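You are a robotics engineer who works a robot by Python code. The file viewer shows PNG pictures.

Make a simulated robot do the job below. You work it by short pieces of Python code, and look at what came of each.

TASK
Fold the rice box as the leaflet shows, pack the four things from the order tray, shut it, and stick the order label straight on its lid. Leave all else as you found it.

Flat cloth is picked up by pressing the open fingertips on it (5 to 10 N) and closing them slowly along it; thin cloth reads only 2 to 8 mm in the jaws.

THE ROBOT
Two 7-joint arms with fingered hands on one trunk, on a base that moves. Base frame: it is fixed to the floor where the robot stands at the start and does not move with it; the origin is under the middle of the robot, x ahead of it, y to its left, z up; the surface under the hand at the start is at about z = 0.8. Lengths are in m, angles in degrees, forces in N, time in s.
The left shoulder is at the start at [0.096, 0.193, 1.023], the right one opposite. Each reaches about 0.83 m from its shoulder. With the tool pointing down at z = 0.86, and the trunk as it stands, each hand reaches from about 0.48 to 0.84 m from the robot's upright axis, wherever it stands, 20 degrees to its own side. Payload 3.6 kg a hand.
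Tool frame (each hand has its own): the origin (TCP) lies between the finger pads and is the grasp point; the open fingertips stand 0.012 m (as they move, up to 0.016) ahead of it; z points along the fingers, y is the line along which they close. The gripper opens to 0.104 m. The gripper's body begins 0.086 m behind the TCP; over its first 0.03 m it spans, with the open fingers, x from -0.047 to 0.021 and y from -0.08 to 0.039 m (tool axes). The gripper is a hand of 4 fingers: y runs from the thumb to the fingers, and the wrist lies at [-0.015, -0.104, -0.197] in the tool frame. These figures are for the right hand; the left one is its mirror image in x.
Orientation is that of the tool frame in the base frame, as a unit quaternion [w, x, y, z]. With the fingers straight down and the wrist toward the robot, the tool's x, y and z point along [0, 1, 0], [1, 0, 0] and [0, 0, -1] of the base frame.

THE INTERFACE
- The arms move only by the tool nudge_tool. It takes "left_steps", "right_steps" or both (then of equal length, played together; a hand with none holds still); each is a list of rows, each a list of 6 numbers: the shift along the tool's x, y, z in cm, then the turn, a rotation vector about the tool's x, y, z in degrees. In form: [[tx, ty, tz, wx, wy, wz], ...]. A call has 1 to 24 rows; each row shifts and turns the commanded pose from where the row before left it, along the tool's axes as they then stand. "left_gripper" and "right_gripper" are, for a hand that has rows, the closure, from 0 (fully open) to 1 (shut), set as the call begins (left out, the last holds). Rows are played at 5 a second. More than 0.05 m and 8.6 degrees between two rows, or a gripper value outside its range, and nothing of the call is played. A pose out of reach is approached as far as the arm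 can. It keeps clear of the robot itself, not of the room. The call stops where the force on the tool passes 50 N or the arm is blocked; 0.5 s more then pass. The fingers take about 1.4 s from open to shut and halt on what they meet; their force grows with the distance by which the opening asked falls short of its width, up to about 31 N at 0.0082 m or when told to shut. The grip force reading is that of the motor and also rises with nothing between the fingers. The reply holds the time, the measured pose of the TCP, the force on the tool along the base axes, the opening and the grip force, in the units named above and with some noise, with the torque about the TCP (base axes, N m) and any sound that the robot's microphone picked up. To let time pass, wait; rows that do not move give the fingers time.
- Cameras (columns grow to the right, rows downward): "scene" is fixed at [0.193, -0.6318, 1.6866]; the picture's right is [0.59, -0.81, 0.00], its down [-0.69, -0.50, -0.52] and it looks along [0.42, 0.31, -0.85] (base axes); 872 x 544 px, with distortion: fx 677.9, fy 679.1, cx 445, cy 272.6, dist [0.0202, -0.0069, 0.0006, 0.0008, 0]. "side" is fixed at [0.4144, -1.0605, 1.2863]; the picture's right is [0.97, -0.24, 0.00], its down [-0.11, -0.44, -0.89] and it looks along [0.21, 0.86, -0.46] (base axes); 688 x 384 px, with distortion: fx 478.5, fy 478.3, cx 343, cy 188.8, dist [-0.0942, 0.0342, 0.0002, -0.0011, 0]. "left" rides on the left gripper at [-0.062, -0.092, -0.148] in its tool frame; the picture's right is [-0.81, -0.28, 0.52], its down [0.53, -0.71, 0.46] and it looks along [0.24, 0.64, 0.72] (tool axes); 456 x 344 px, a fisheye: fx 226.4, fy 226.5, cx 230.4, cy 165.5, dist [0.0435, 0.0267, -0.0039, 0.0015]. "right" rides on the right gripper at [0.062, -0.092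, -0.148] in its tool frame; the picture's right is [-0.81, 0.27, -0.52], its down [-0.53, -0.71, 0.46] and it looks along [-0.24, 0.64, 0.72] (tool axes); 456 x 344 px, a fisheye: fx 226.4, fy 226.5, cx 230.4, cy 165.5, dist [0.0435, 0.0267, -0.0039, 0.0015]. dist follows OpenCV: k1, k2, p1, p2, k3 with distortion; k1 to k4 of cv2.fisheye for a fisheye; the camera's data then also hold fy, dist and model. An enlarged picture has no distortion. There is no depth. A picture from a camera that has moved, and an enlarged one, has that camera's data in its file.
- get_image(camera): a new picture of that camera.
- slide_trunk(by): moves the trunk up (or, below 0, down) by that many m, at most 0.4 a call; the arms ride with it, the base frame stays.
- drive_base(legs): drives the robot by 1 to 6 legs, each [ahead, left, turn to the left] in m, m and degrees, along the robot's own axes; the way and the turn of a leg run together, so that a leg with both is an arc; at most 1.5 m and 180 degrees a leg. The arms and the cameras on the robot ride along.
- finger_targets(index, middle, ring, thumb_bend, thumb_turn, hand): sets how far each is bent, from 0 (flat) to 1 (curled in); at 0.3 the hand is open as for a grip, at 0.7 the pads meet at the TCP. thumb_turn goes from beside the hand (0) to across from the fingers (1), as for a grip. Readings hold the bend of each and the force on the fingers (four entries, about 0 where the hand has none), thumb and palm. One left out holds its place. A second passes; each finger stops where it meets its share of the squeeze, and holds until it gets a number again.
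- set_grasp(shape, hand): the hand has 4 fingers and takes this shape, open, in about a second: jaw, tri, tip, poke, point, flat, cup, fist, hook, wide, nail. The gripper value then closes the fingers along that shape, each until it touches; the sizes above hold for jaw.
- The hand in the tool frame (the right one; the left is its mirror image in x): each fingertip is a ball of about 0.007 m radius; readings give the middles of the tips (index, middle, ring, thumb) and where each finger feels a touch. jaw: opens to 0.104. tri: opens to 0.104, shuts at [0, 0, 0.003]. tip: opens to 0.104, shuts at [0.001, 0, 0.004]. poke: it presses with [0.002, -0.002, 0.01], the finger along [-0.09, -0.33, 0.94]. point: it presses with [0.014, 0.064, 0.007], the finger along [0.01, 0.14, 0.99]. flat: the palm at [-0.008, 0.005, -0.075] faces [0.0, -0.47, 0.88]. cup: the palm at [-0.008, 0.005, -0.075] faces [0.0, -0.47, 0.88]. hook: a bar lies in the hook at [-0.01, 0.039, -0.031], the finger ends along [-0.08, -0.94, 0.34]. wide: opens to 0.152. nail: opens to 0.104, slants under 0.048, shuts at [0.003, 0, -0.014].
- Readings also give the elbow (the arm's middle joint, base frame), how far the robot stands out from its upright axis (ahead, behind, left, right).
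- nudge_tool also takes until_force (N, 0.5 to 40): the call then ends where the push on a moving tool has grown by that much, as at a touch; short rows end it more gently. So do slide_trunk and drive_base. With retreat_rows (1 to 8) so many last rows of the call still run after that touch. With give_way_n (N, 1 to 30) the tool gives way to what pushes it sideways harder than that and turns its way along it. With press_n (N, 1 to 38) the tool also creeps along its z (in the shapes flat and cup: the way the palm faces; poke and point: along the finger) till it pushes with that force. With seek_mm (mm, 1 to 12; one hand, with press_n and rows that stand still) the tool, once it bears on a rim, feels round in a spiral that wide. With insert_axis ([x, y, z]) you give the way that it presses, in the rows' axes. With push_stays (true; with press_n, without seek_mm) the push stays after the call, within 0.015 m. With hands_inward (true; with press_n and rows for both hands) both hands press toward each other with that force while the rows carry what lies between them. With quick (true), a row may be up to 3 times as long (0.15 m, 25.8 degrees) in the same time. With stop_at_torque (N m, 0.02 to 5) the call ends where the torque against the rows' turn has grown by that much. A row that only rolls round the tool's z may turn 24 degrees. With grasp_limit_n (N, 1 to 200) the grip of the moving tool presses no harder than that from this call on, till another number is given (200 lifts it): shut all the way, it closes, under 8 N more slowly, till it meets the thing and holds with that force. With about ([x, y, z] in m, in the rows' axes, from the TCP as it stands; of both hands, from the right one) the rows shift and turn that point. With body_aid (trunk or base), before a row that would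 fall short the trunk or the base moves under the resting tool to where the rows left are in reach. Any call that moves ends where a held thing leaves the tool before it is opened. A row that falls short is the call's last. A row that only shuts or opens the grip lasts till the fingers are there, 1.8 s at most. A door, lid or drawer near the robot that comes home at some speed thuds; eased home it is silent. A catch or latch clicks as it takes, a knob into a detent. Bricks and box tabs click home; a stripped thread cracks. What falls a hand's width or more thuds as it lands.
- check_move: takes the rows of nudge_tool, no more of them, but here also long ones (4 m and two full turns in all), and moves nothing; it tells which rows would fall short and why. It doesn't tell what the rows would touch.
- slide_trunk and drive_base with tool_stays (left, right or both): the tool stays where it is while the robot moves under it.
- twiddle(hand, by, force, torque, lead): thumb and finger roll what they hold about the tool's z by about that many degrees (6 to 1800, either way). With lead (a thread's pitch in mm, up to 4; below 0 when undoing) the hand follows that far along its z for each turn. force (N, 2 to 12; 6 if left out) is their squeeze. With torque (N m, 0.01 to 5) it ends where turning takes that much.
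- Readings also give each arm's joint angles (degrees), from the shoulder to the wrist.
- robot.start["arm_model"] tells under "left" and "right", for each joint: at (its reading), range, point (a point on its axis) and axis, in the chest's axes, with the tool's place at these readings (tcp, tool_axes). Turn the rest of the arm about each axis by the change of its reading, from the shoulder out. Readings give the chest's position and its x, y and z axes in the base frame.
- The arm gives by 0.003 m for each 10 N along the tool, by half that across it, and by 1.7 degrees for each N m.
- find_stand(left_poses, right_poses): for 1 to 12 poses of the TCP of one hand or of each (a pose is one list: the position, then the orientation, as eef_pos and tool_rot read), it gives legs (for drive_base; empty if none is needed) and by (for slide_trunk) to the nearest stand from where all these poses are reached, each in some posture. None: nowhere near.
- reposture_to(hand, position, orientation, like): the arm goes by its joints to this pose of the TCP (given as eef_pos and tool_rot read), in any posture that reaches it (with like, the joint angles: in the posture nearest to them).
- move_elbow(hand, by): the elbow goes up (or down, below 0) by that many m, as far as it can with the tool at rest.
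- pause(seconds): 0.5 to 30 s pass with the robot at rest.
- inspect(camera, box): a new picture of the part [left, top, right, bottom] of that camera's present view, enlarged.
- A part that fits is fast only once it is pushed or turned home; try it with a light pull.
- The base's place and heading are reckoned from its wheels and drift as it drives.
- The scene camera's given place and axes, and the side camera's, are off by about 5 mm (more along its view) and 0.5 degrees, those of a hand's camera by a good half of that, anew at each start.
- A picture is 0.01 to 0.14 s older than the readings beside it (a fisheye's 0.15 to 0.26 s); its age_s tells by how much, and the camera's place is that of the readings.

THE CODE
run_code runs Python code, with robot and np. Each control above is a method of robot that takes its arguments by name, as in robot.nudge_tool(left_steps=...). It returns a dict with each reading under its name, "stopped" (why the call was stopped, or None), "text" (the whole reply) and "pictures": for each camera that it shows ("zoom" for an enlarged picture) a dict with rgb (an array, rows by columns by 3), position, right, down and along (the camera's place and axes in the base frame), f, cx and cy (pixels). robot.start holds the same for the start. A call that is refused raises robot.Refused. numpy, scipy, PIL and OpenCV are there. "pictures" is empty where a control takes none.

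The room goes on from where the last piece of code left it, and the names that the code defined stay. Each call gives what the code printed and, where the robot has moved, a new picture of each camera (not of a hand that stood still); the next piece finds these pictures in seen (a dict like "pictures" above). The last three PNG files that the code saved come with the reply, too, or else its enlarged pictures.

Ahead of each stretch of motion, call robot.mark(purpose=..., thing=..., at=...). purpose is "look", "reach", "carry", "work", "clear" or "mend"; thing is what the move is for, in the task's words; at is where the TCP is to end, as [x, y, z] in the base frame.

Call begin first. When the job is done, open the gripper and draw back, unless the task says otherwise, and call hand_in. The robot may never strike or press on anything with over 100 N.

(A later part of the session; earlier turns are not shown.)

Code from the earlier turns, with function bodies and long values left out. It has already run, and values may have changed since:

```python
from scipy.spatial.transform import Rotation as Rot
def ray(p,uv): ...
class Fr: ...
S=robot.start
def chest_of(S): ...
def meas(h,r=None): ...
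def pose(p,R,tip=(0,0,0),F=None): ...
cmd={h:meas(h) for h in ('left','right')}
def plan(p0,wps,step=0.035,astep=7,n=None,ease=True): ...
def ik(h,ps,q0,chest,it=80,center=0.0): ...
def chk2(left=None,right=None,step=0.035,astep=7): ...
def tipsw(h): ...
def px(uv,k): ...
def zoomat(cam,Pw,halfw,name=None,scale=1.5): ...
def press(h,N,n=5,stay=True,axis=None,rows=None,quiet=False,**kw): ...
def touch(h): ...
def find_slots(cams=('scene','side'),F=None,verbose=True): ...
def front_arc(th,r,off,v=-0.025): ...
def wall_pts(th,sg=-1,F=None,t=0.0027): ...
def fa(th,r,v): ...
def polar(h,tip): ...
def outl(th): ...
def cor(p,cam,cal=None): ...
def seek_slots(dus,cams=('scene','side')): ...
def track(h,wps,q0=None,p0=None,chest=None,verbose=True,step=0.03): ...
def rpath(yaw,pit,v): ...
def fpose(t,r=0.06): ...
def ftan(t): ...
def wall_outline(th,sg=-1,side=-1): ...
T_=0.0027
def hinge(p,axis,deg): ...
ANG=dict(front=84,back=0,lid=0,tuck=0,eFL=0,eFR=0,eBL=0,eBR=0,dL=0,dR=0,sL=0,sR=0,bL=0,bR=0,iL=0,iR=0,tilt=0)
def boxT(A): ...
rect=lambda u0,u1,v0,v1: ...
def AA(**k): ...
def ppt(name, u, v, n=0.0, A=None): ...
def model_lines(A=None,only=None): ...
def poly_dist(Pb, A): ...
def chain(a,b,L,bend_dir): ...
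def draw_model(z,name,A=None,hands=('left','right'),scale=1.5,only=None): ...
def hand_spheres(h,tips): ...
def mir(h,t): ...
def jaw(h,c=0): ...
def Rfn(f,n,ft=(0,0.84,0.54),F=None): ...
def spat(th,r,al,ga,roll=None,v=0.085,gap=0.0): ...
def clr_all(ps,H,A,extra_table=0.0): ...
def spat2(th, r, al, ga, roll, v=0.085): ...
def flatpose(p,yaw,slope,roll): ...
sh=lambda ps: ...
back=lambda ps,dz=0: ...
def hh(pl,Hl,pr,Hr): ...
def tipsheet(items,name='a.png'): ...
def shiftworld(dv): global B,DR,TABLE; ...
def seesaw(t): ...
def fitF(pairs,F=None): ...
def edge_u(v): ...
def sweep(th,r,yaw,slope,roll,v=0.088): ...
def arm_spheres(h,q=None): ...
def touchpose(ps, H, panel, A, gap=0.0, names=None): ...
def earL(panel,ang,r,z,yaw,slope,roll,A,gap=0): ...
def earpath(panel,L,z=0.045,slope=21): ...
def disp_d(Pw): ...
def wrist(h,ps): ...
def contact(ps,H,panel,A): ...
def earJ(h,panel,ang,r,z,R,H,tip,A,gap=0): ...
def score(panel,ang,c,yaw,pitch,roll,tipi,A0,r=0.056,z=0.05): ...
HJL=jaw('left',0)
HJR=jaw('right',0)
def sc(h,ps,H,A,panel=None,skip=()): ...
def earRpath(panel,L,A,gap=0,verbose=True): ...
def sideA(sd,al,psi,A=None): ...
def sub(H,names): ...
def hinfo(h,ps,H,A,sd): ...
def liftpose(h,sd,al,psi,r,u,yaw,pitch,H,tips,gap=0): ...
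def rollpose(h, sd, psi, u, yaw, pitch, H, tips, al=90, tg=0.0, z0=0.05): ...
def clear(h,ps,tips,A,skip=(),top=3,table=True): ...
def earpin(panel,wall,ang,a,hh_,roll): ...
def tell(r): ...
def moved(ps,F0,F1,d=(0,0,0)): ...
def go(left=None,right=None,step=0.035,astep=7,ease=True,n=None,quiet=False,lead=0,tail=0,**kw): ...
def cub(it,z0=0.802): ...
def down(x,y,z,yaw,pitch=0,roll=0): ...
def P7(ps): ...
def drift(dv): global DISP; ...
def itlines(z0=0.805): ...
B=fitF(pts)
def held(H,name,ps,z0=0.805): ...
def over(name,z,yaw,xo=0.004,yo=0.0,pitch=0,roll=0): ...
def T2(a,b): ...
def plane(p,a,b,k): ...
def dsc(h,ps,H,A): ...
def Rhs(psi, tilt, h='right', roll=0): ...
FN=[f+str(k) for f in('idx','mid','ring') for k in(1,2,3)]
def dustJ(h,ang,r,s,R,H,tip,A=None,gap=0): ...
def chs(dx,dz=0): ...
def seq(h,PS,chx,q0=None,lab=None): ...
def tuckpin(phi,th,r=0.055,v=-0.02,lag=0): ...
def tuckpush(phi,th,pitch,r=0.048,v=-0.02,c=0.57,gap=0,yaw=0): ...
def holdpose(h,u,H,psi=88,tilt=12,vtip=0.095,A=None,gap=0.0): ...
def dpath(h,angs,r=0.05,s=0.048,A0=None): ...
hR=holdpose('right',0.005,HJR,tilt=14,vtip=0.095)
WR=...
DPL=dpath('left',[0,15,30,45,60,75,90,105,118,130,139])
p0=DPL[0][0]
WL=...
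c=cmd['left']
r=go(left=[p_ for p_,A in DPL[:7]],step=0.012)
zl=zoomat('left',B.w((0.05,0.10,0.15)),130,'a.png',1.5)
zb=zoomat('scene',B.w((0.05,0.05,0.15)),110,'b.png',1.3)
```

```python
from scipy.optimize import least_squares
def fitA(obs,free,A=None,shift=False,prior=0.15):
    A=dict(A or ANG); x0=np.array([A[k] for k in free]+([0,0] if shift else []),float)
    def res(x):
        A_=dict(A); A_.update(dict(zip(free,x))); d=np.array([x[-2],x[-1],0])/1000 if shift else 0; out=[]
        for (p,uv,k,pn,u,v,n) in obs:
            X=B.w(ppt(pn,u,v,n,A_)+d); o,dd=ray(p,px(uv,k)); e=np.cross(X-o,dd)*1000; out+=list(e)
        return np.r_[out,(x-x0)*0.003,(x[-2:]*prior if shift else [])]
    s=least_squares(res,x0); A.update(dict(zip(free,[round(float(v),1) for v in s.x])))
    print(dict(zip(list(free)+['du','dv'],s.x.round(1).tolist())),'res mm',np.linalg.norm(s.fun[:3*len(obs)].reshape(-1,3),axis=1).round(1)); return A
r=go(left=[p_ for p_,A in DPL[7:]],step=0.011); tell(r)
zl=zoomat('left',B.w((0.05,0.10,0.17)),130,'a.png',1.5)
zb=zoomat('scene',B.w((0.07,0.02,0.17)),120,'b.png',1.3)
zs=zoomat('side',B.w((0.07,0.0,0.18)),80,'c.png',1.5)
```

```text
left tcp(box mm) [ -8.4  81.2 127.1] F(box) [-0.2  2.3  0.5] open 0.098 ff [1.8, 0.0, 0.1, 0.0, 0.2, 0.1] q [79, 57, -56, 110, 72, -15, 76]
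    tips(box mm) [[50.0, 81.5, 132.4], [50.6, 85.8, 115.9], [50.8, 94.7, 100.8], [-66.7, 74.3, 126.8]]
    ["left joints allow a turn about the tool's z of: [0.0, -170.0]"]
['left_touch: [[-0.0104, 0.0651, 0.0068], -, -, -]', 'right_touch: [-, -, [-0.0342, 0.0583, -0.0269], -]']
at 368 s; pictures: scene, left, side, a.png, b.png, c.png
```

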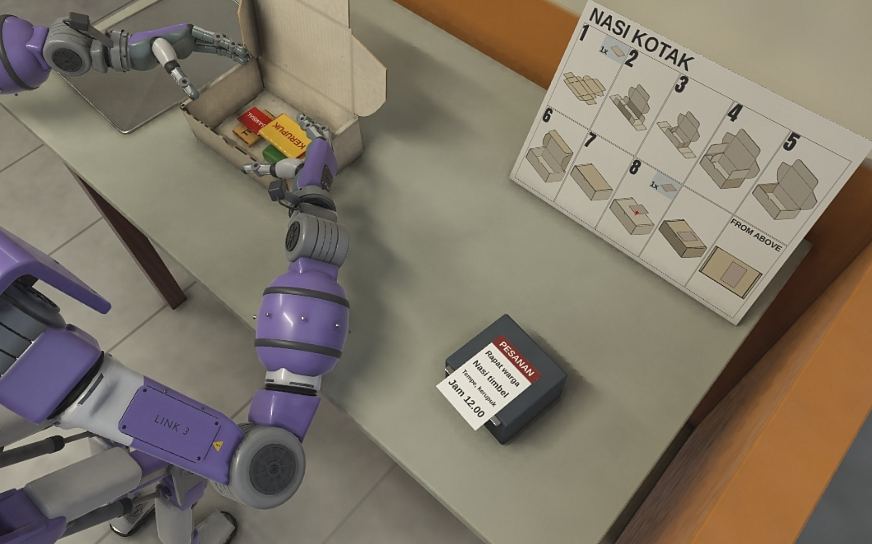

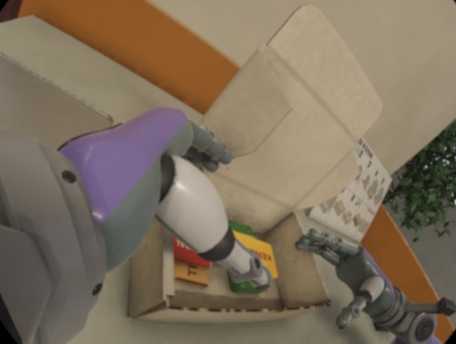

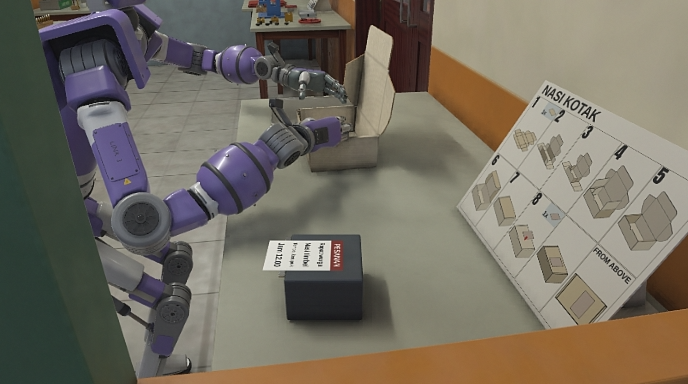

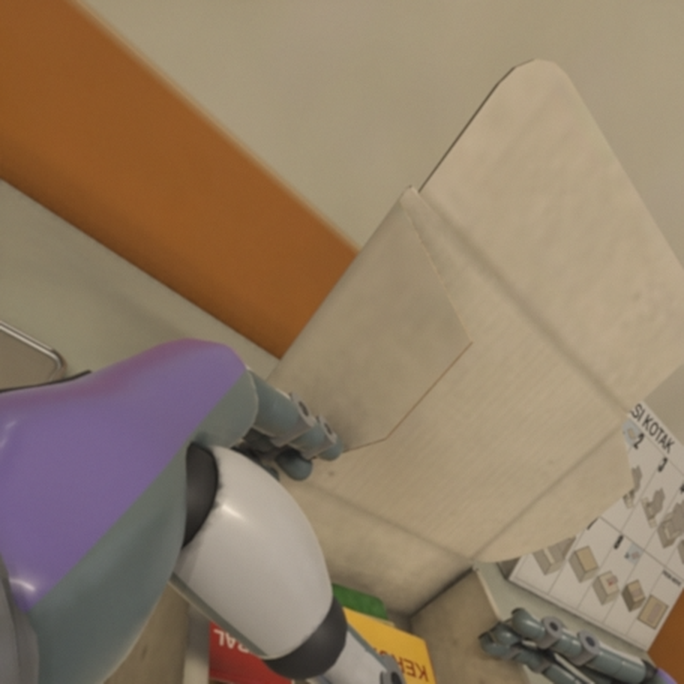

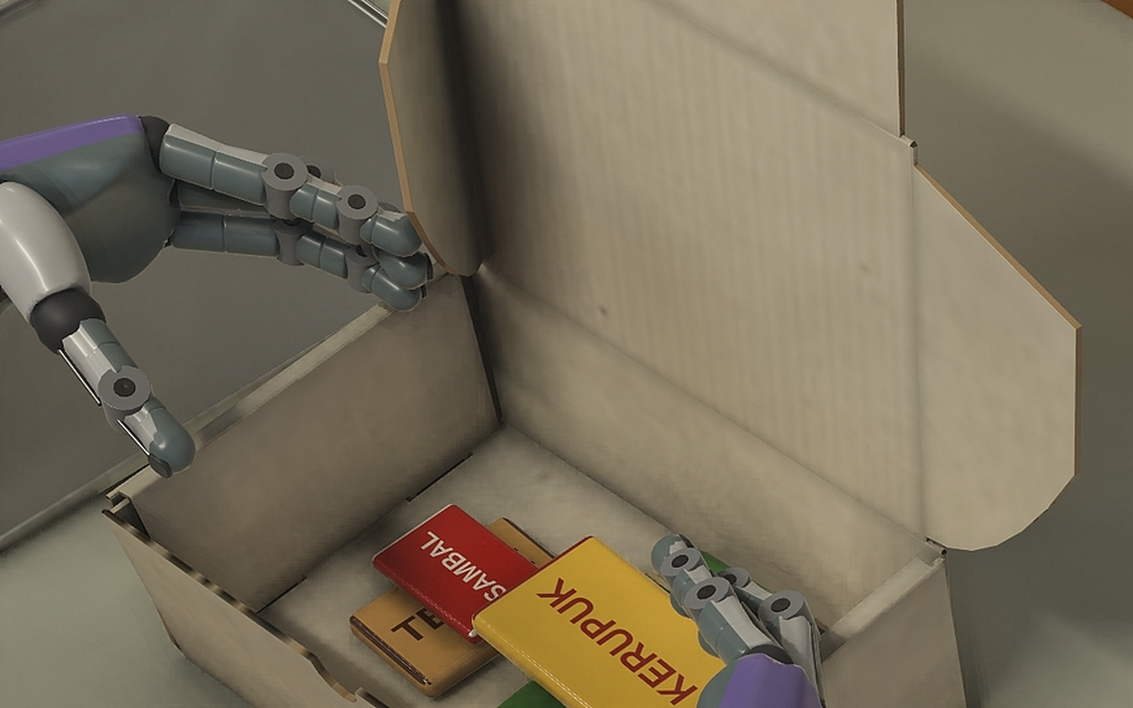

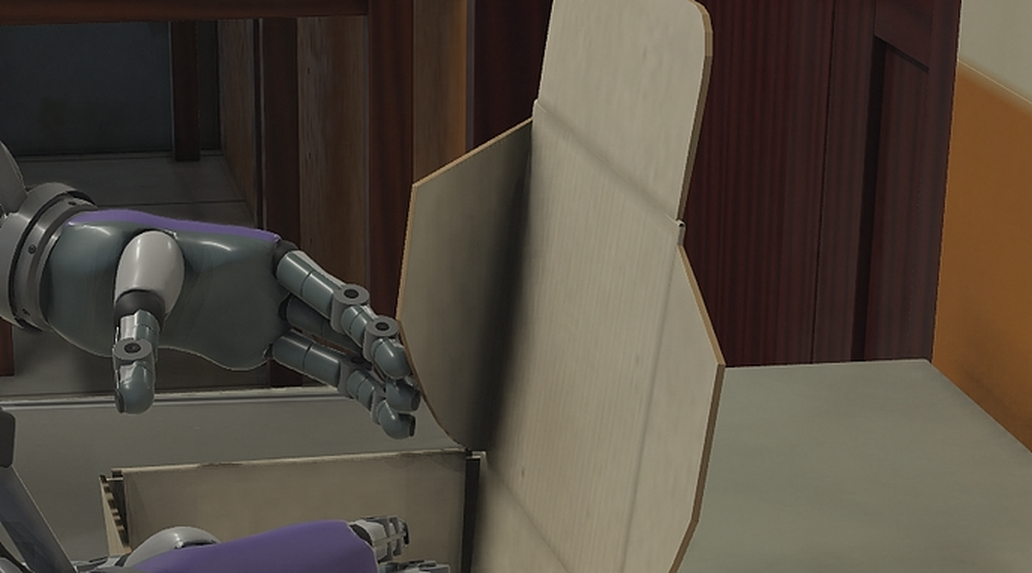

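```python
def fitA(obs,free,A=None,move=True,apply=False,w=0.05):
    global B
    A=dict(A or ANG); x0=np.array([A[k] for k in free]+[0,0,0],float)
    def fr(x):
        o=B.w((x[-3]/1000,x[-2]/1000,0)); return Fr(o[0],o[1],B.deg+x[-1])
    def res(x):
        A_=dict(A); A_.update(dict(zip(free,x))); F=fr(x); out=[]
        for (p,uv,k,pn,u,v,n) in obs:
            X=F.w(ppt(pn,u,v,n,A_)); o,dd=ray(p,px(uv,k)); out+=list(np.cross(X-o,dd)*1000)
        return np.r_[out,(x-x0)*0.003,x[-3:]*(w if move else 100)]
    s=least_squares(res,x0); A.update(dict(zip(free,[round(float(v),1) for v in s.x])))
    print(dict(zip(list(free)+['du','dv','yaw'],s.x.round(1).tolist())),'res mm',np.linalg.norm(s.fun[:3*len(obs)].reshape(-1,3),axis=1).round(1))
    if apply: B=fr(s.x)
    return A
m=-T_/2
obs=[(zb,(384,62),1.3,'dL',0.279,0.181,m),(zb,(409,211),1.3,'dL',0.223,0.181,m),(zb,(913,143),1.3,'lid',0.308,-0.112,m),(zb,(1079,327),1.3,'dR',0.279,-0.181,m),(zb,(1078,472),1.3,'dR',0.223,-0.181,m),
(zb,(943,550),1.3,'back',0.156,-0.121,m),(zb,(106,513),1.3,'front',-0.157,0.121,m),(zb,(503,425),1.3,'base',0.079,0.114,0),(zb,(176,647),1.3,'base',-0.0805,0.1235,-T_),
(zs,(414,186),1.5,'dL',0.279,0.181,m),(zs,(399,315),1.5,'dL',0.223,0.181,m),(zs,(681,224),1.5,'lid',0.308,-0.112,m),(zs,(536,102),1.5,'lid',0.308,0.112,m),(zs,(722,364),1.5,'dR',0.279,-0.181,m),(zs,(695,522),1.5,'dR',0.223,-0.181,m)]
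A=fitA(obs,['back','front','lid','dL','dR'],AA(dL=120),apply=True); ANG.update(A)
print(dsc('left',meas('left'),HJL,ANG),clear('left',meas('left'),HJL,ANG))
```

```text
{'back': 86.6, 'front': 86.4, 'lid': -4.3, 'dL': 127.4, 'dR': 0.6, 'du': 4.4, 'dv': -2.5, 'yaw': -2.5} res mm [0.7 1.1 0.9 1.2 1.5 0.6 3.5 2.5 2.6 0.4 2.7 2.9 2.4 0.8 0.6]
['idx3', 's', 46, 'r', 53, [(12, 'bL', 'ring3'), (13, 'iL', 'ring3')], 'w', 0.391] [(0, 'dL', 'idx3'), (12, 'bL', 'ring3'), (13, 'iL', 'ring3')]
at 368 s; pictures: none, as the robot has not moved
```

```python
r=press('right',19,n=3,axis=(0,0,-1))
A0=AA(lid=-6)
DPL2=dpath('left',[135,142],r=0.05,s=0.049,A0=A0)
for p_,A in DPL2: print(A['dL'],(B.b(p_[0])*1000).round(),dsc('left',p_,HJL,A))
r=go(left=[p_ for p_,A in DPL2],n=3,tail=1); tell(r)
zb=zoomat('scene',B.w((0.07,0.02,0.17)),120,'b.png',1.3)
zs=zoomat('side',B.w((0.07,0.0,0.18)),80,'c.png',1.5)
```

```text
right tcp(box mm) [-56.8 -85.2 104.4] F(box) [ 0.1 -1.1 16.5] open 0.1033 ff [0.1, 0.0, 16.6, 0.0, 0.0, 0.0] q [44, 42, -15, 114, 85, -35, 43]
    tips(box mm) [[1.9, -80.9, 112.2], [2.9, -83.7, 95.4], [3.7, -90.7, 82.2], [-115.4, -83.6, 101.4]]
    ["right joints allow a turn about the tool's z of: [180.0, -180.0]"]
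135 [ -9.  82. 130.] ['idx3', 's', 49, 'r', 50, [(16, 'bL', 'ring2'), (17, 'iL', 'ring2')], 'w', 0.407]
142 [ -6.  77. 129.] ['idx3', 's', 49, 'r', 50, [(16, 'bL', 'ring2'), (17, 'iL', 'ring2')], 'w', 0.409]
left tcp(box mm) [ -6.6  78.2 130. ] F(box) [-2.3 -0.  -2.6] open 0.0984 ff [1.2, 2.1, 0.1, 0.1, 0.0, 0.0] q [86, 57, -63, 106, 89, -14, 61]
    tips(box mm) [[53.7, 80.7, 135.0], [52.4, 82.6, 118.4], [52.5, 91.5, 103.4], [-64.9, 71.5, 130.0]]
    ["left joints allow a turn about the tool's z of: [0.0, -170.0]"]
['left_touch: [[-0.0079, 0.0652, -0.0025], [0.0078, 0.0685, -0.0037], -, -]', 'right_touch: [-, -, [-0.0327, 0.0583, -0.0268], -]']
at 371 s; pictures: scene, left, side, b.png, c.png
```

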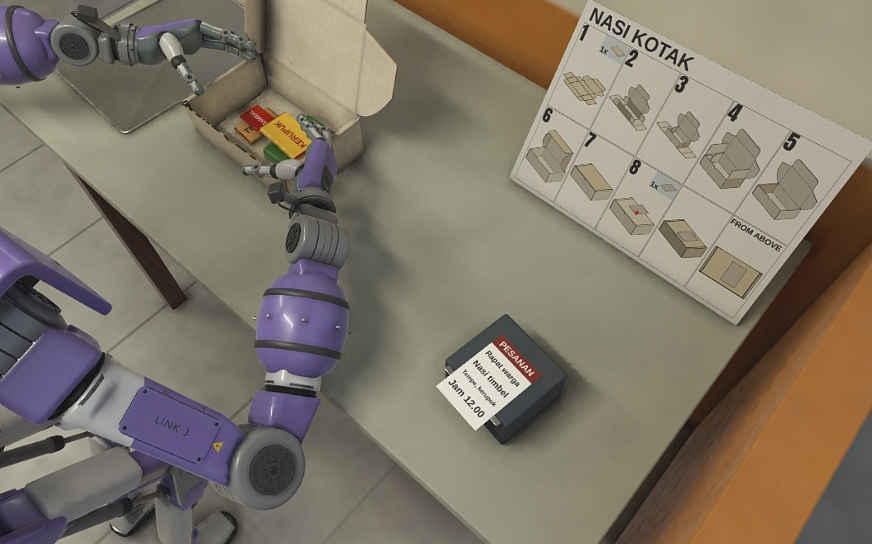

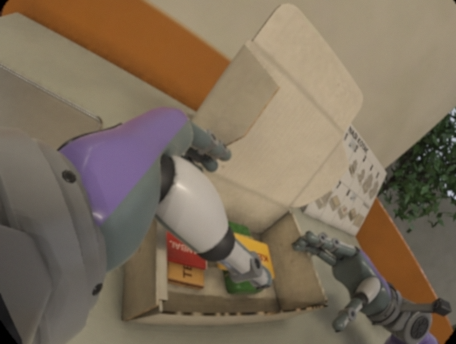

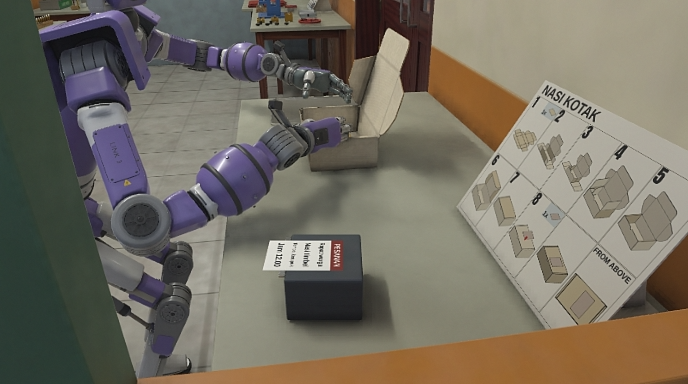

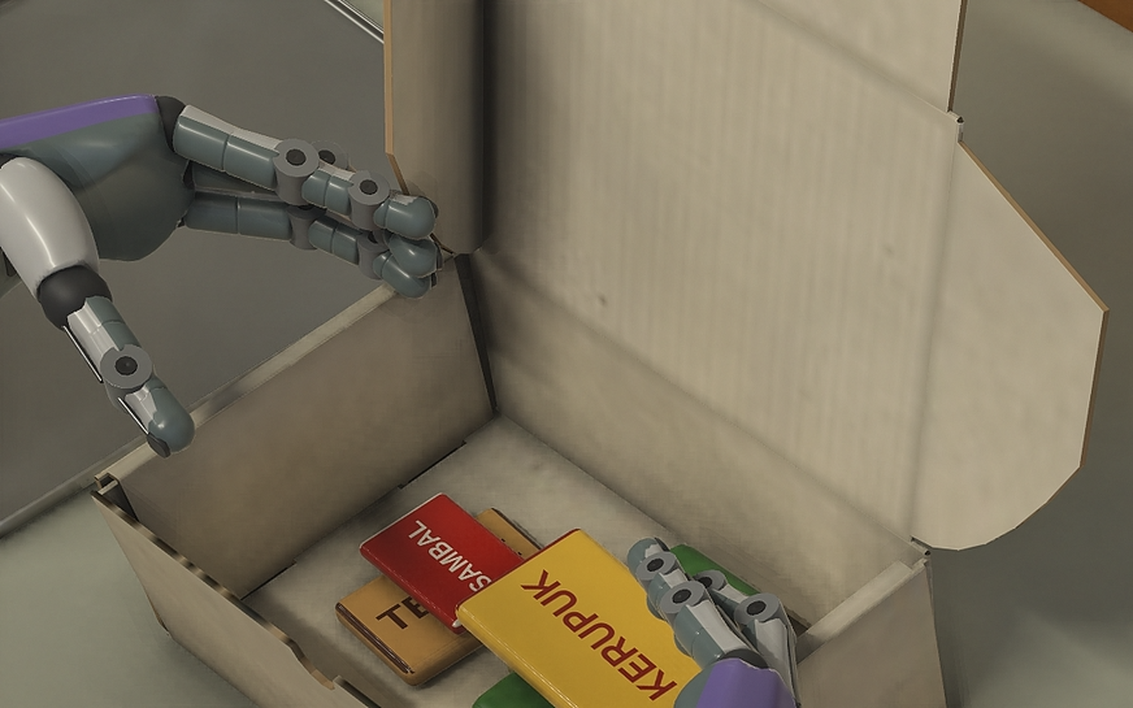

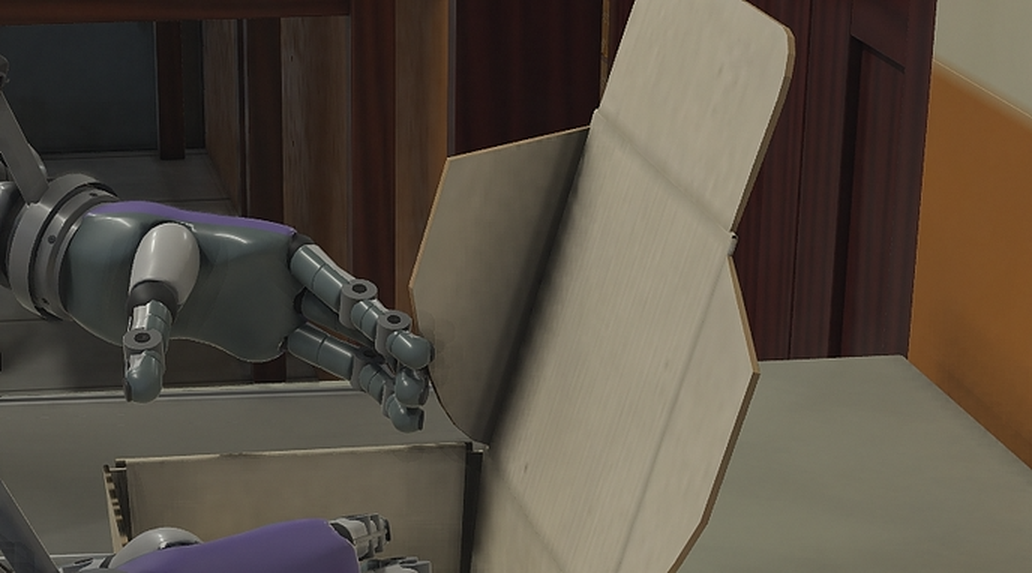

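```python
obs=[(zb,(388,152),1.3,'dL',0.223,0.181,m),(zb,(960,119),1.3,'lid',0.308,-0.112,m),(zb,(1106,310),1.3,'dR',0.279,-0.181,m),(zb,(1084,464),1.3,'dR',0.223,-0.181,m),
(zb,(927,550),1.3,'back',0.156,-0.121,m),(zb,(93,493),1.3,'front',-0.157,0.121,m),(zb,(499,415),1.3,'base',0.079,0.114,0),(zb,(166,630),1.3,'base',-0.0805,0.1235,-T_),
(zs,(448,158),1.5,'dL',0.279,0.181,m),(zs,(411,287),1.5,'dL',0.223,0.181,m),(zs,(734,236),1.5,'lid',0.308,-0.112,m),(zs,(596,111),1.5,'lid',0.308,0.112,m),(zs,(757,374),1.5,'dR',0.279,-0.181,m),(zs,(705,524),1.5,'dR',0.223,-0.181,m)]
A=fitA(obs,['back','front','lid','dL','dR'],apply=True); ANG.update(A)
print(dsc('left',meas('left'),HJL,ANG),clear('left',meas('left'),HJL,ANG)); print(B.o,B.deg)
```

```text
{'back': 84.4, 'front': 86.2, 'lid': -11.1, 'dL': 115.0, 'dR': 0.3, 'du': 4.4, 'dv': 0.8, 'yaw': -2.1} res mm [1.3 1.5 1.2 1.4 0.9 2.9 2.6 2.  1.  1.4 2.6 3.2 1.1 0.8]
['idx3', 's', 44, 'r', 60, [(16, 'bL', 'ring2'), (17, 'iL', 'ring2')], 'w', 0.408] [(-6, 'dL', 'idx3'), (16, 'bL', 'ring2'), (17, 'iL', 'ring2')]
[0.68543432 0.07381911 0.8       ] -4.722688473668944
at 371 s; pictures: none, as the robot has not moved
```

```python
cmd['left']=meas('left'); Rl=Rhs(87,14,'left')
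W=[pose((-0.016,0.098,0.132),Rl),pose((-0.018,0.125,0.135),Rl),pose((-0.012,0.152,0.142),Rl)]
r=go(left=W,step=0.014); tell(r)
zb=zoomat('scene',B.w((0.06,0.02,0.17)),120,'b.png',1.3)
zs=zoomat('side',B.w((0.07,0.0,0.18)),80,'c.png',1.5)
zl=zoomat('left',B.w((0.05,0.10,0.17)),130,'a.png',1.5)
```

```text
left tcp(box mm) [-10.4 150.6 139.9] F(box) [-1.1  0.3 -0.2] open 0.0959 ff [1.1, 0.1, 0.1, 0.0, 0.0, 0.0] q [74, 57, -42, 95, 124, -32, 21]
    tips(box mm) [[48.0, 149.6, 145.6], [48.9, 152.7, 129.6], [49.8, 161.0, 114.2], [-68.9, 146.1, 138.8]]
    ["left joints allow a turn about the tool's z of: [90.0, -140.0]"]
['left_touch: [[-0.0083, 0.0642, -0.001], -, -, -]', 'right_touch: [-, -, [-0.0325, 0.0574, -0.0277], -]']
at 375 s; pictures: scene, left, side, b.png, c.png, a.png
```

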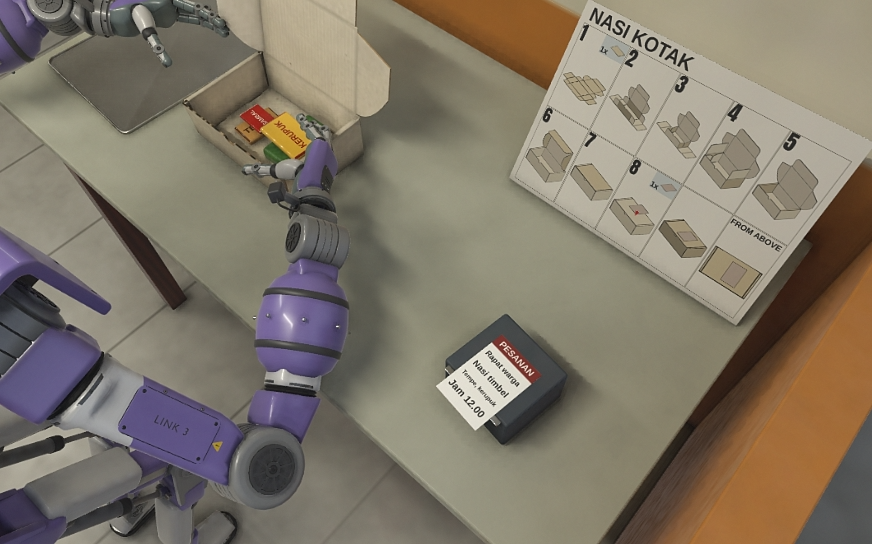

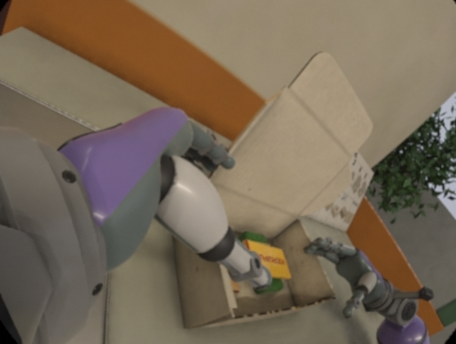

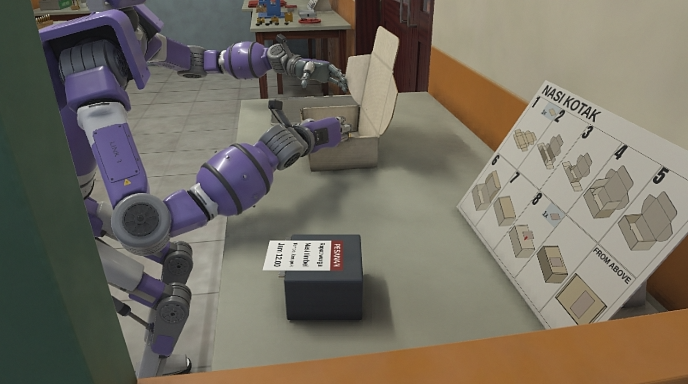

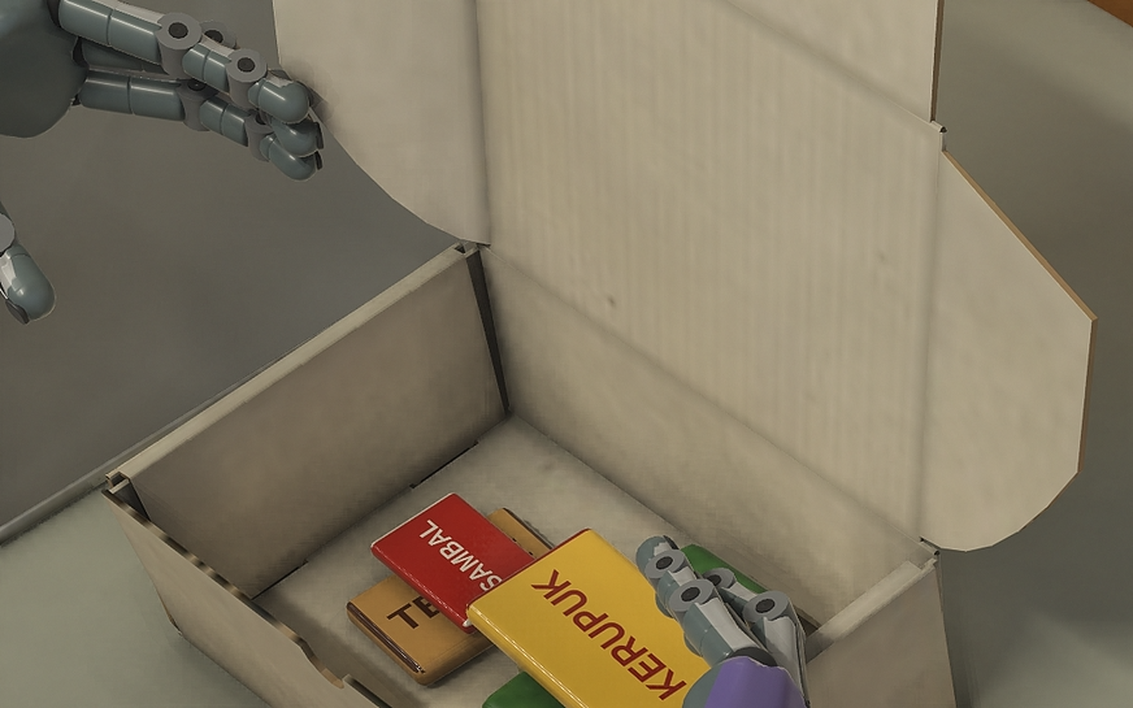

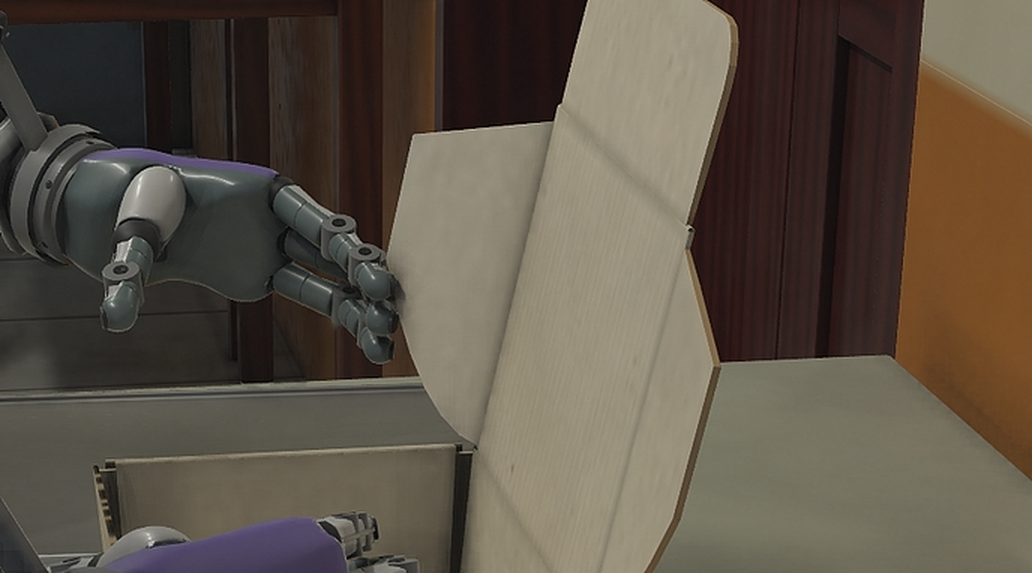

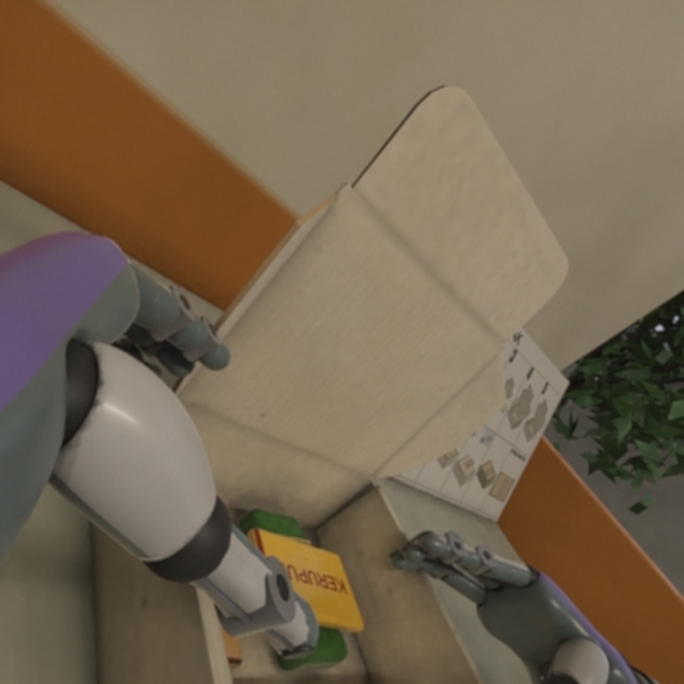

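```python
obs=[(zb,(942,127),1.3,'lid',0.308,-0.112,m),(zb,(1095,320),1.3,'dR',0.279,-0.181,m),(zb,(1079,470),1.3,'dR',0.223,-0.181,m),
(zb,(937,552),1.3,'back',0.156,-0.121,m),(zb,(104,492),1.3,'front',-0.157,0.121,m),(zb,(511,413),1.3,'base',0.079,0.114,0),(zb,(177,630),1.3,'base',-0.0805,0.1235,-T_),(zb,(278,66),1.3,'dL',0.223,0.181,0),
(zs,(412,134),1.5,'dL',0.279,0.181,0),(zs,(691,229),1.5,'lid',0.308,-0.112,m),(zs,(559,106),1.5,'lid',0.308,0.112,m),(zs,(717,366),1.5,'dR',0.279,-0.181,m),(zs,(679,518),1.5,'dR',0.223,-0.181,m),(zl,(300,220),1.5,'dL',0.279,0.181,m),(zl,(347,185),1.5,'lid',0.308,0.112,m)]
A=fitA(obs,['back','front','lid','dL','dR'],AA(dL=55),apply=True); ANG.update(A)
print(clear('left',meas('left'),HJL,ANG)); print(B.o,B.deg); print((B.b(tipsw('left'))*1000).round(),(ppt('dL',0.223,0.181)*1000).round())
def vsq(h,ang,c=0.6,s=0.078,gapf=0.001,psi=88,tilt=10,A=None,gap=0):
    # fingers behind the lid, thumb tip on the dust flap's outer face
    sg=1 if h=='left' else -1; pn='dL' if h=='left' else 'dR'
    A=dict(A or ANG); A[pn]=ang; H=jaw(h,c); nm,C,rr=H
    lean=A['back']-90+A['lid']; R=Rot.from_rotvec(-B.R[:,1]*np.radians(lean)).as_matrix()@Rhs(psi,tilt,h)
    ps=pose(ppt('lid',0.156+s,sg*0.085,0.017,A),R); ps=touchpose(ps,H,'lid',A,gapf,names=FN)
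    th=np.array([n_.startswith('th') for n_ in nm]); ps=(ps[0]+B.R[:,1]*sg*0.09,R)
    for k in range(60):
        d=(poly_dist(B.b(ps[0]+C[th]@R.T),A)[pn]-rr[th]).min()-gap
        if abs(d)<1e-4: break
        ps=(ps[0]-B.R[:,1]*sg*d*0.8,R)
    return ps,A,H
for a in (55,70,90,110,125,135,142,148):
    ps_,A_,H_=vsq('left',a); q,e,pts=ik('left',ps_,S['left_joint angles'],chest_of(S),center=0.15)
    print(a,(B.b(ps_[0])*1000).round(),dsc('left',ps_,H_,A_),round(e,3),q.round().astype(int).tolist())
```

```text
{'back': 84.8, 'front': 85.8, 'lid': -6.4, 'dL': 48.9, 'dR': 0.6, 'du': 0.7, 'dv': -1.8, 'yaw': -0.1} res mm [3.1 0.5 0.7 1.8 1.8 3.5 2.3 2.7 3.5 2.6 2.6 0.3 0.9 3.1 6. ]
[(-4, 'dL', 'idx3'), (42, 'bL', 'ring3'), (42, 'sL', 'ring3')]
[0.68594456 0.0719811  0.8       ] -4.847785772082381
[[ 47. 152. 146.]
 [ 48. 155. 130.]
 [ 49. 163. 114.]
 [-70. 148. 139.]] [ 48. 157. 156.]
55 [ 85. 159. 159.] ['th3', 's', 78, 'r', 63, [(36, 'lid', 'idx3'), (59, 'back', 'ring3')], 'w', 0.544] 0.0 [93, 40, -47, 62, 122, -51, 27]
70 [ 85. 142. 159.] ['th3', 's', 78, 'r', 52, [(20, 'lid', 'idx3'), (50, 'back', 'ring3')], 'w', 0.539] 0.0 [93, 39, -48, 65, 121, -48, 29]
90 [ 85. 125. 159.] ['th3', 's', 78, 'r', 46, [(5, 'lid', 'idx3'), (44, 'back', 'ring3')], 'w', 0.533] 0.0 [93, 39, -50, 67, 120, -46, 31]
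110 [ 85. 109. 159.] ['th3', 's', 78, 'r', 45, [(1, 'lid', 'mid3'), (43, 'back', 'ring3')], 'w', 0.529] 0.0 [94, 38, -51, 69, 119, -43, 33]
125 [ 85.  95. 159.] ['th3', 's', 78, 'r', 48, [(1, 'lid', 'mid3'), (43, 'back', 'ring3')], 'w', 0.525] 0.0 [94, 38, -52, 70, 117, -41, 35]
135 [ 85.  84. 159.] ['th3', 's', 78, 'r', 54, [(1, 'lid', 'mid3'), (43, 'back', 'ring3')], 'w', 0.523] 0.0 [94, 37, -53, 71, 116, -40, 37]
142 [ 85.  73. 159.] ['th3', 's', 78, 'r', 61, [(1, 'lid', 'mid3'), (43, 'back', 'ring3')], 'w', 0.521] 0.0 [94, 36, -54, 72, 115, -39, 38]
148 [ 85.  61. 159.] ['th3', 's', 78, 'r', 70, [(1, 'lid', 'mid3'), (43, 'back', 'ring3')], 'w', 0.518] 0.0 [95, 36, -56, 73, 114, -37, 40]
at 375 s; pictures: none, as the robot has not moved
```

```python
cmd['left']=meas('left'); c=cmd['left']
p70,A_,H6=vsq('left',70,gapf=0.004)
W=[(c[0]+B.R@[-0.026,-0.003,0],c[1]),(c[0]+B.R@[-0.03,0.034,0.004],c[1])]
robot.mark(purpose='mend',thing='left dust flap of the lid',at=[float(v) for v in p70[0]])
r=go(left=W,step=0.018,quiet=True); tell(r)
W=[(p70[0]+B.R@[-0.02,0.044,0],p70[1]),(p70[0]+B.R@[0,0.036,0],p70[1]),(p70[0]+B.R@[0,0.02,0],p70[1])]
r=go(left=W,step=0.025,left_gripper=0.6); tell(r)
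zb=zoomat('scene',B.w((0.06,0.02,0.17)),120,'b.png',1.3)
zs=zoomat('side',B.w((0.07,0.0,0.18)),80,'c.png',1.5)
zl=zoomat('left',B.w((0.06,0.11,0.17)),130,'a.png',1.5)
```

```text
['right_touch: [-, -, [-0.033, 0.0576, -0.027], -]']
left tcp(box mm) [ 88.8 160.7 157.9] F(box) [-0.5  0.3 -0.7] open 0.0423 ff [0.0, 0.0, 0.1, 0.1, 0.0, 0.0] q [95, 39, -49, 60, 124, -52, 26]
    tips(box mm) [[118.1, 157.0, 156.5], [113.8, 159.4, 141.1], [110.4, 165.6, 126.5], [61.5, 157.9, 163.8]]
    ["left joints allow a turn about the tool's z of: [50.0, -60.0]"]
['right_touch: [-, -, [-0.0325, 0.0574, -0.0267], -]']
at 379 s; pictures: scene, left, side, b.png, c.png, a.png
```

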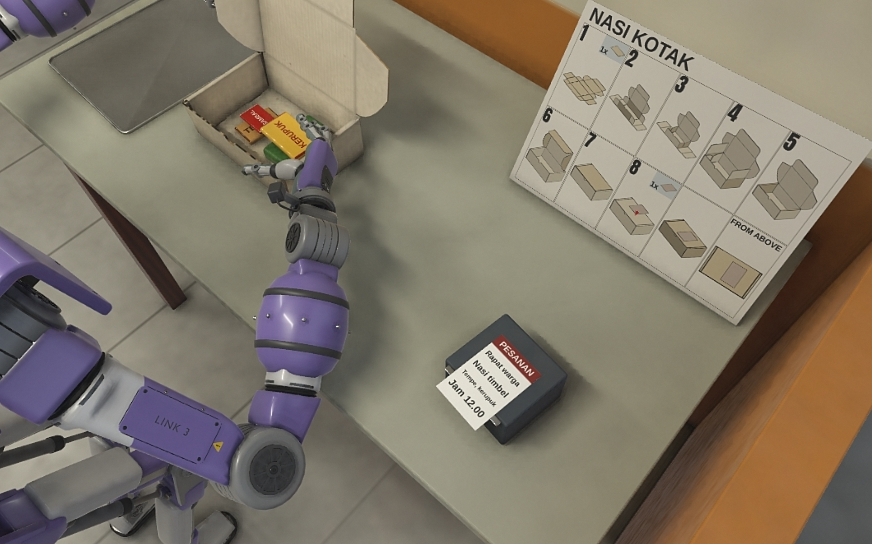

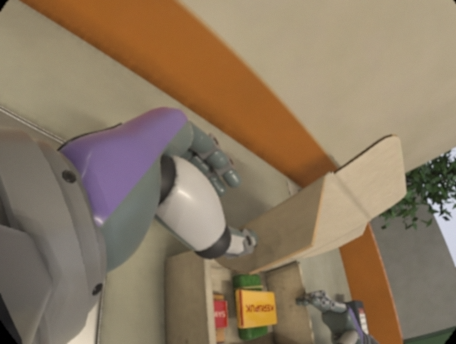

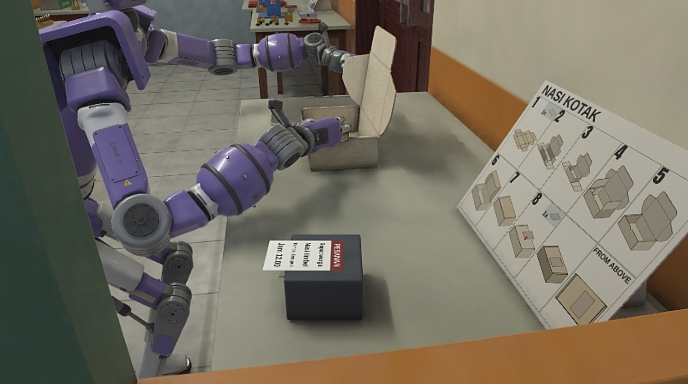

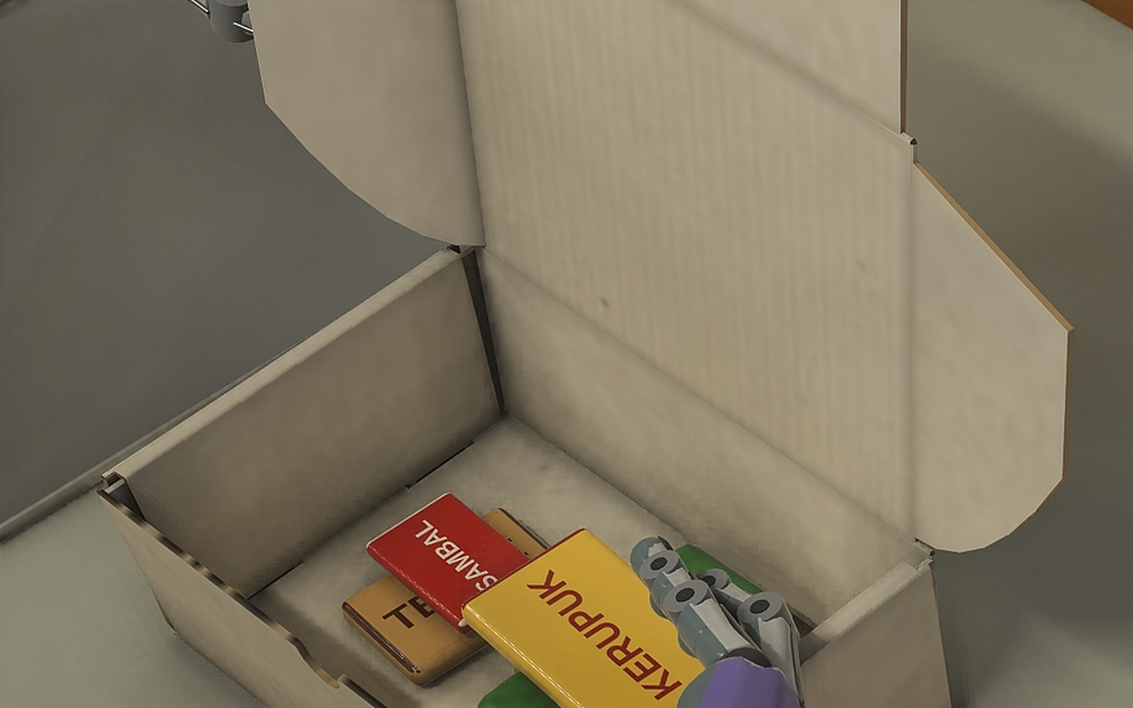

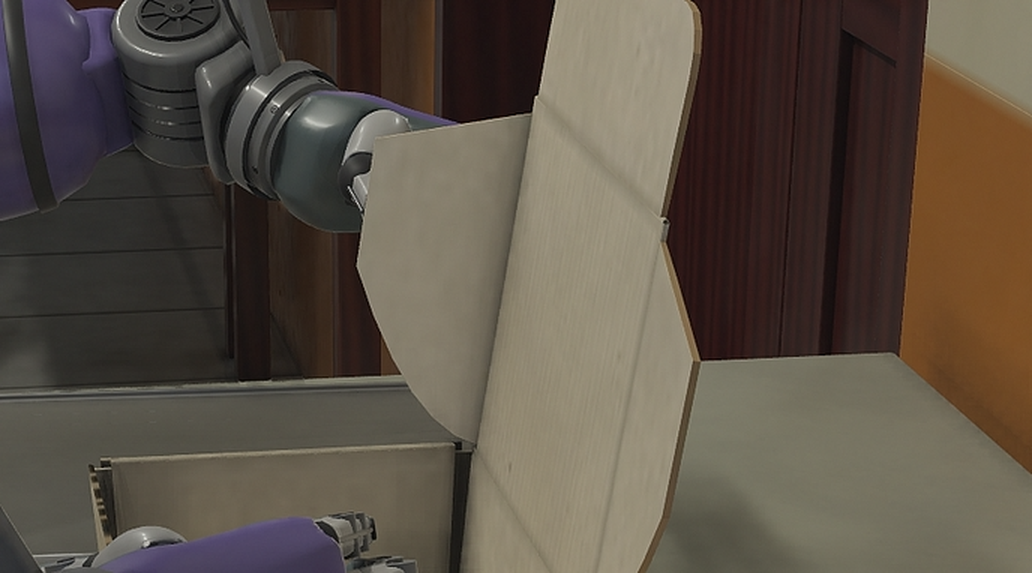

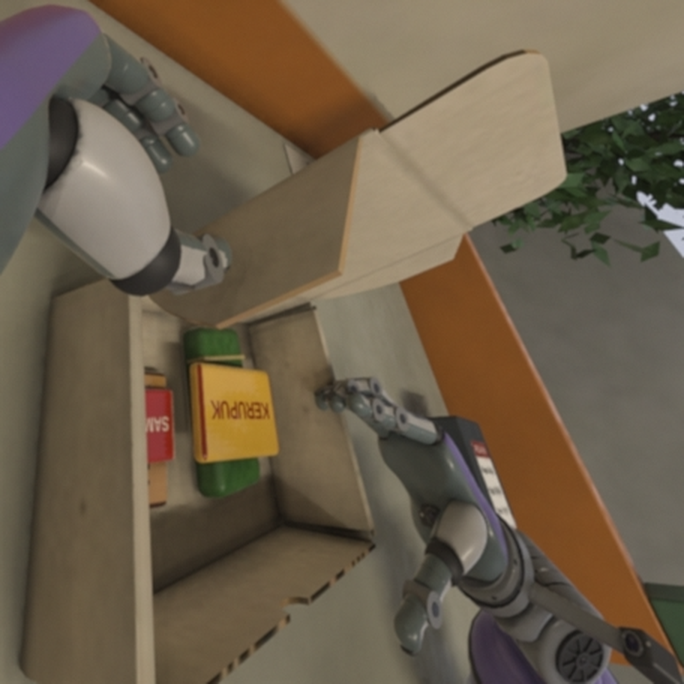

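```python
obs=[(zb,(913,141),1.3,'lid',0.308,-0.112,m),(zb,(1070,331),1.3,'dR',0.279,-0.181,m),(zb,(1064,477),1.3,'dR',0.223,-0.181,m),
(zb,(932,552),1.3,'back',0.156,-0.121,m),(zb,(99,492),1.3,'front',-0.157,0.121,m),(zb,(506,413),1.3,'base',0.079,0.114,0),(zb,(172,630),1.3,'base',-0.0805,0.1235,-T_),(zb,(266,103),1.3,'dL',0.223,0.181,0),
(zs,(373,138),1.5,'dL',0.279,0.181,0),(zs,(357,265),1.5,'dL',0.223,0.181,0),(zs,(666,220),1.5,'lid',0.308,-0.112,m),(zs,(536,96),1.5,'lid',0.308,0.112,m),(zs,(697,361),1.5,'dR',0.279,-0.181,m),(zs,(666,518),1.5,'dR',0.223,-0.181,m),(zl,(341,274),1.5,'dL',0.279,0.181,m),(zl,(220,327),1.5,'dL',0.223,0.181,m),(zl,(371,130),1.5,'lid',0.308,0.112,m)]
A=fitA(obs,['back','front','lid','dL','dR'],AA(dL=70),apply=True); ANG.update(A)
H6m=hand_spheres('left',S['left_fingertips']); print(S['left_fingertips'])
print(clear('left',meas('left'),H6m,ANG))
for a in (70,90,110,125,135,142):
    ps_,A_,H_=vsq('left',a,gapf=0.001); print(a,(B.b(ps_[0])*1000).round(),dsc('left',ps_,H_,A_))
```

```text
{'back': 84.9, 'front': 86.0, 'lid': -3.3, 'dL': 58.7, 'dR': 0.9, 'du': -0.2, 'dv': 1.1, 'yaw': -0.0} res mm [1.5 0.8 0.4 1.  2.5 2.7 1.8 1.4 0.4 1.6 2.9 3.1 0.1 0.2 0.7 2.1 1.4]
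[[-0.0055, 0.0288, 0.0036], [0.0106, 0.0279, 0.0039], [0.0265, 0.0279, 0.0004], [-0.0004, -0.028, 0.002]]
[(10, 'dL', 'th3'), (39, 'lid', 'idx3'), (60, 'back', 'ring3')]
70 [ 80. 142. 159.] ['th3', 's', 78, 'r', 52, [(20, 'lid', 'idx3'), (50, 'back', 'ring3')], 'w', 0.533]
90 [ 80. 125. 159.] ['th3', 's', 78, 'r', 46, [(5, 'lid', 'idx3'), (44, 'back', 'ring3')], 'w', 0.528]
110 [ 80. 109. 159.] ['th3', 's', 78, 'r', 45, [(1, 'lid', 'mid3'), (43, 'back', 'ring3')], 'w', 0.524]
125 [ 80.  95. 159.] ['th3', 's', 78, 'r', 48, [(1, 'lid', 'mid3'), (43, 'back', 'ring3')], 'w', 0.52]
135 [ 80.  84. 159.] ['th3', 's', 78, 'r', 54, [(1, 'lid', 'mid3'), (43, 'back', 'ring3')], 'w', 0.517]
142 [ 80.  73. 159.] ['th3', 's', 78, 'r', 61, [(1, 'lid', 'mid3'), (43, 'back', 'ring3')], 'w', 0.515]
at 379 s; pictures: none, as the robot has not moved
```

```python
cmd['left']=meas('left')
W=[vsq('left',a,gapf=0.002)[0] for a in (62,90,135)]
robot.mark(purpose='work',thing='left dust flap of the lid',at=[float(v) for v in W[-1][0]])
r=go(left=W,step=0.010); tell(r)
zb=zoomat('scene',B.w((0.06,0.02,0.17)),120,'b.png',1.3)
zs=zoomat('side',B.w((0.07,0.0,0.18)),80,'c.png',1.5)
zl=zoomat('left',B.w((0.06,0.09,0.18)),130,'a.png',1.5)
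```

```text
left tcp(box mm) [ 80.2  87.1 161.7] F(box) [-0.6  2.9  0.2] open 0.0428 ff [0.1, 0.0, 0.0, 0.0, 2.2, 0.0] q [92, 38, -52, 73, 117, -38, 34]
    tips(box mm) [[109.5, 83.6, 162.3], [106.3, 86.1, 146.7], [104.0, 92.3, 131.9], [52.6, 84.1, 165.7]]
    ["left joints allow a turn about the tool's z of: [60.0, -80.0]"]
['left_touch: [-, -, -, [-0.0009, -0.0251, 0.0073]]', 'right_touch: [-, -, [-0.0333, 0.0573, -0.028], -]']
at 381 s; pictures: scene, left, side, b.png, c.png, a.png
```

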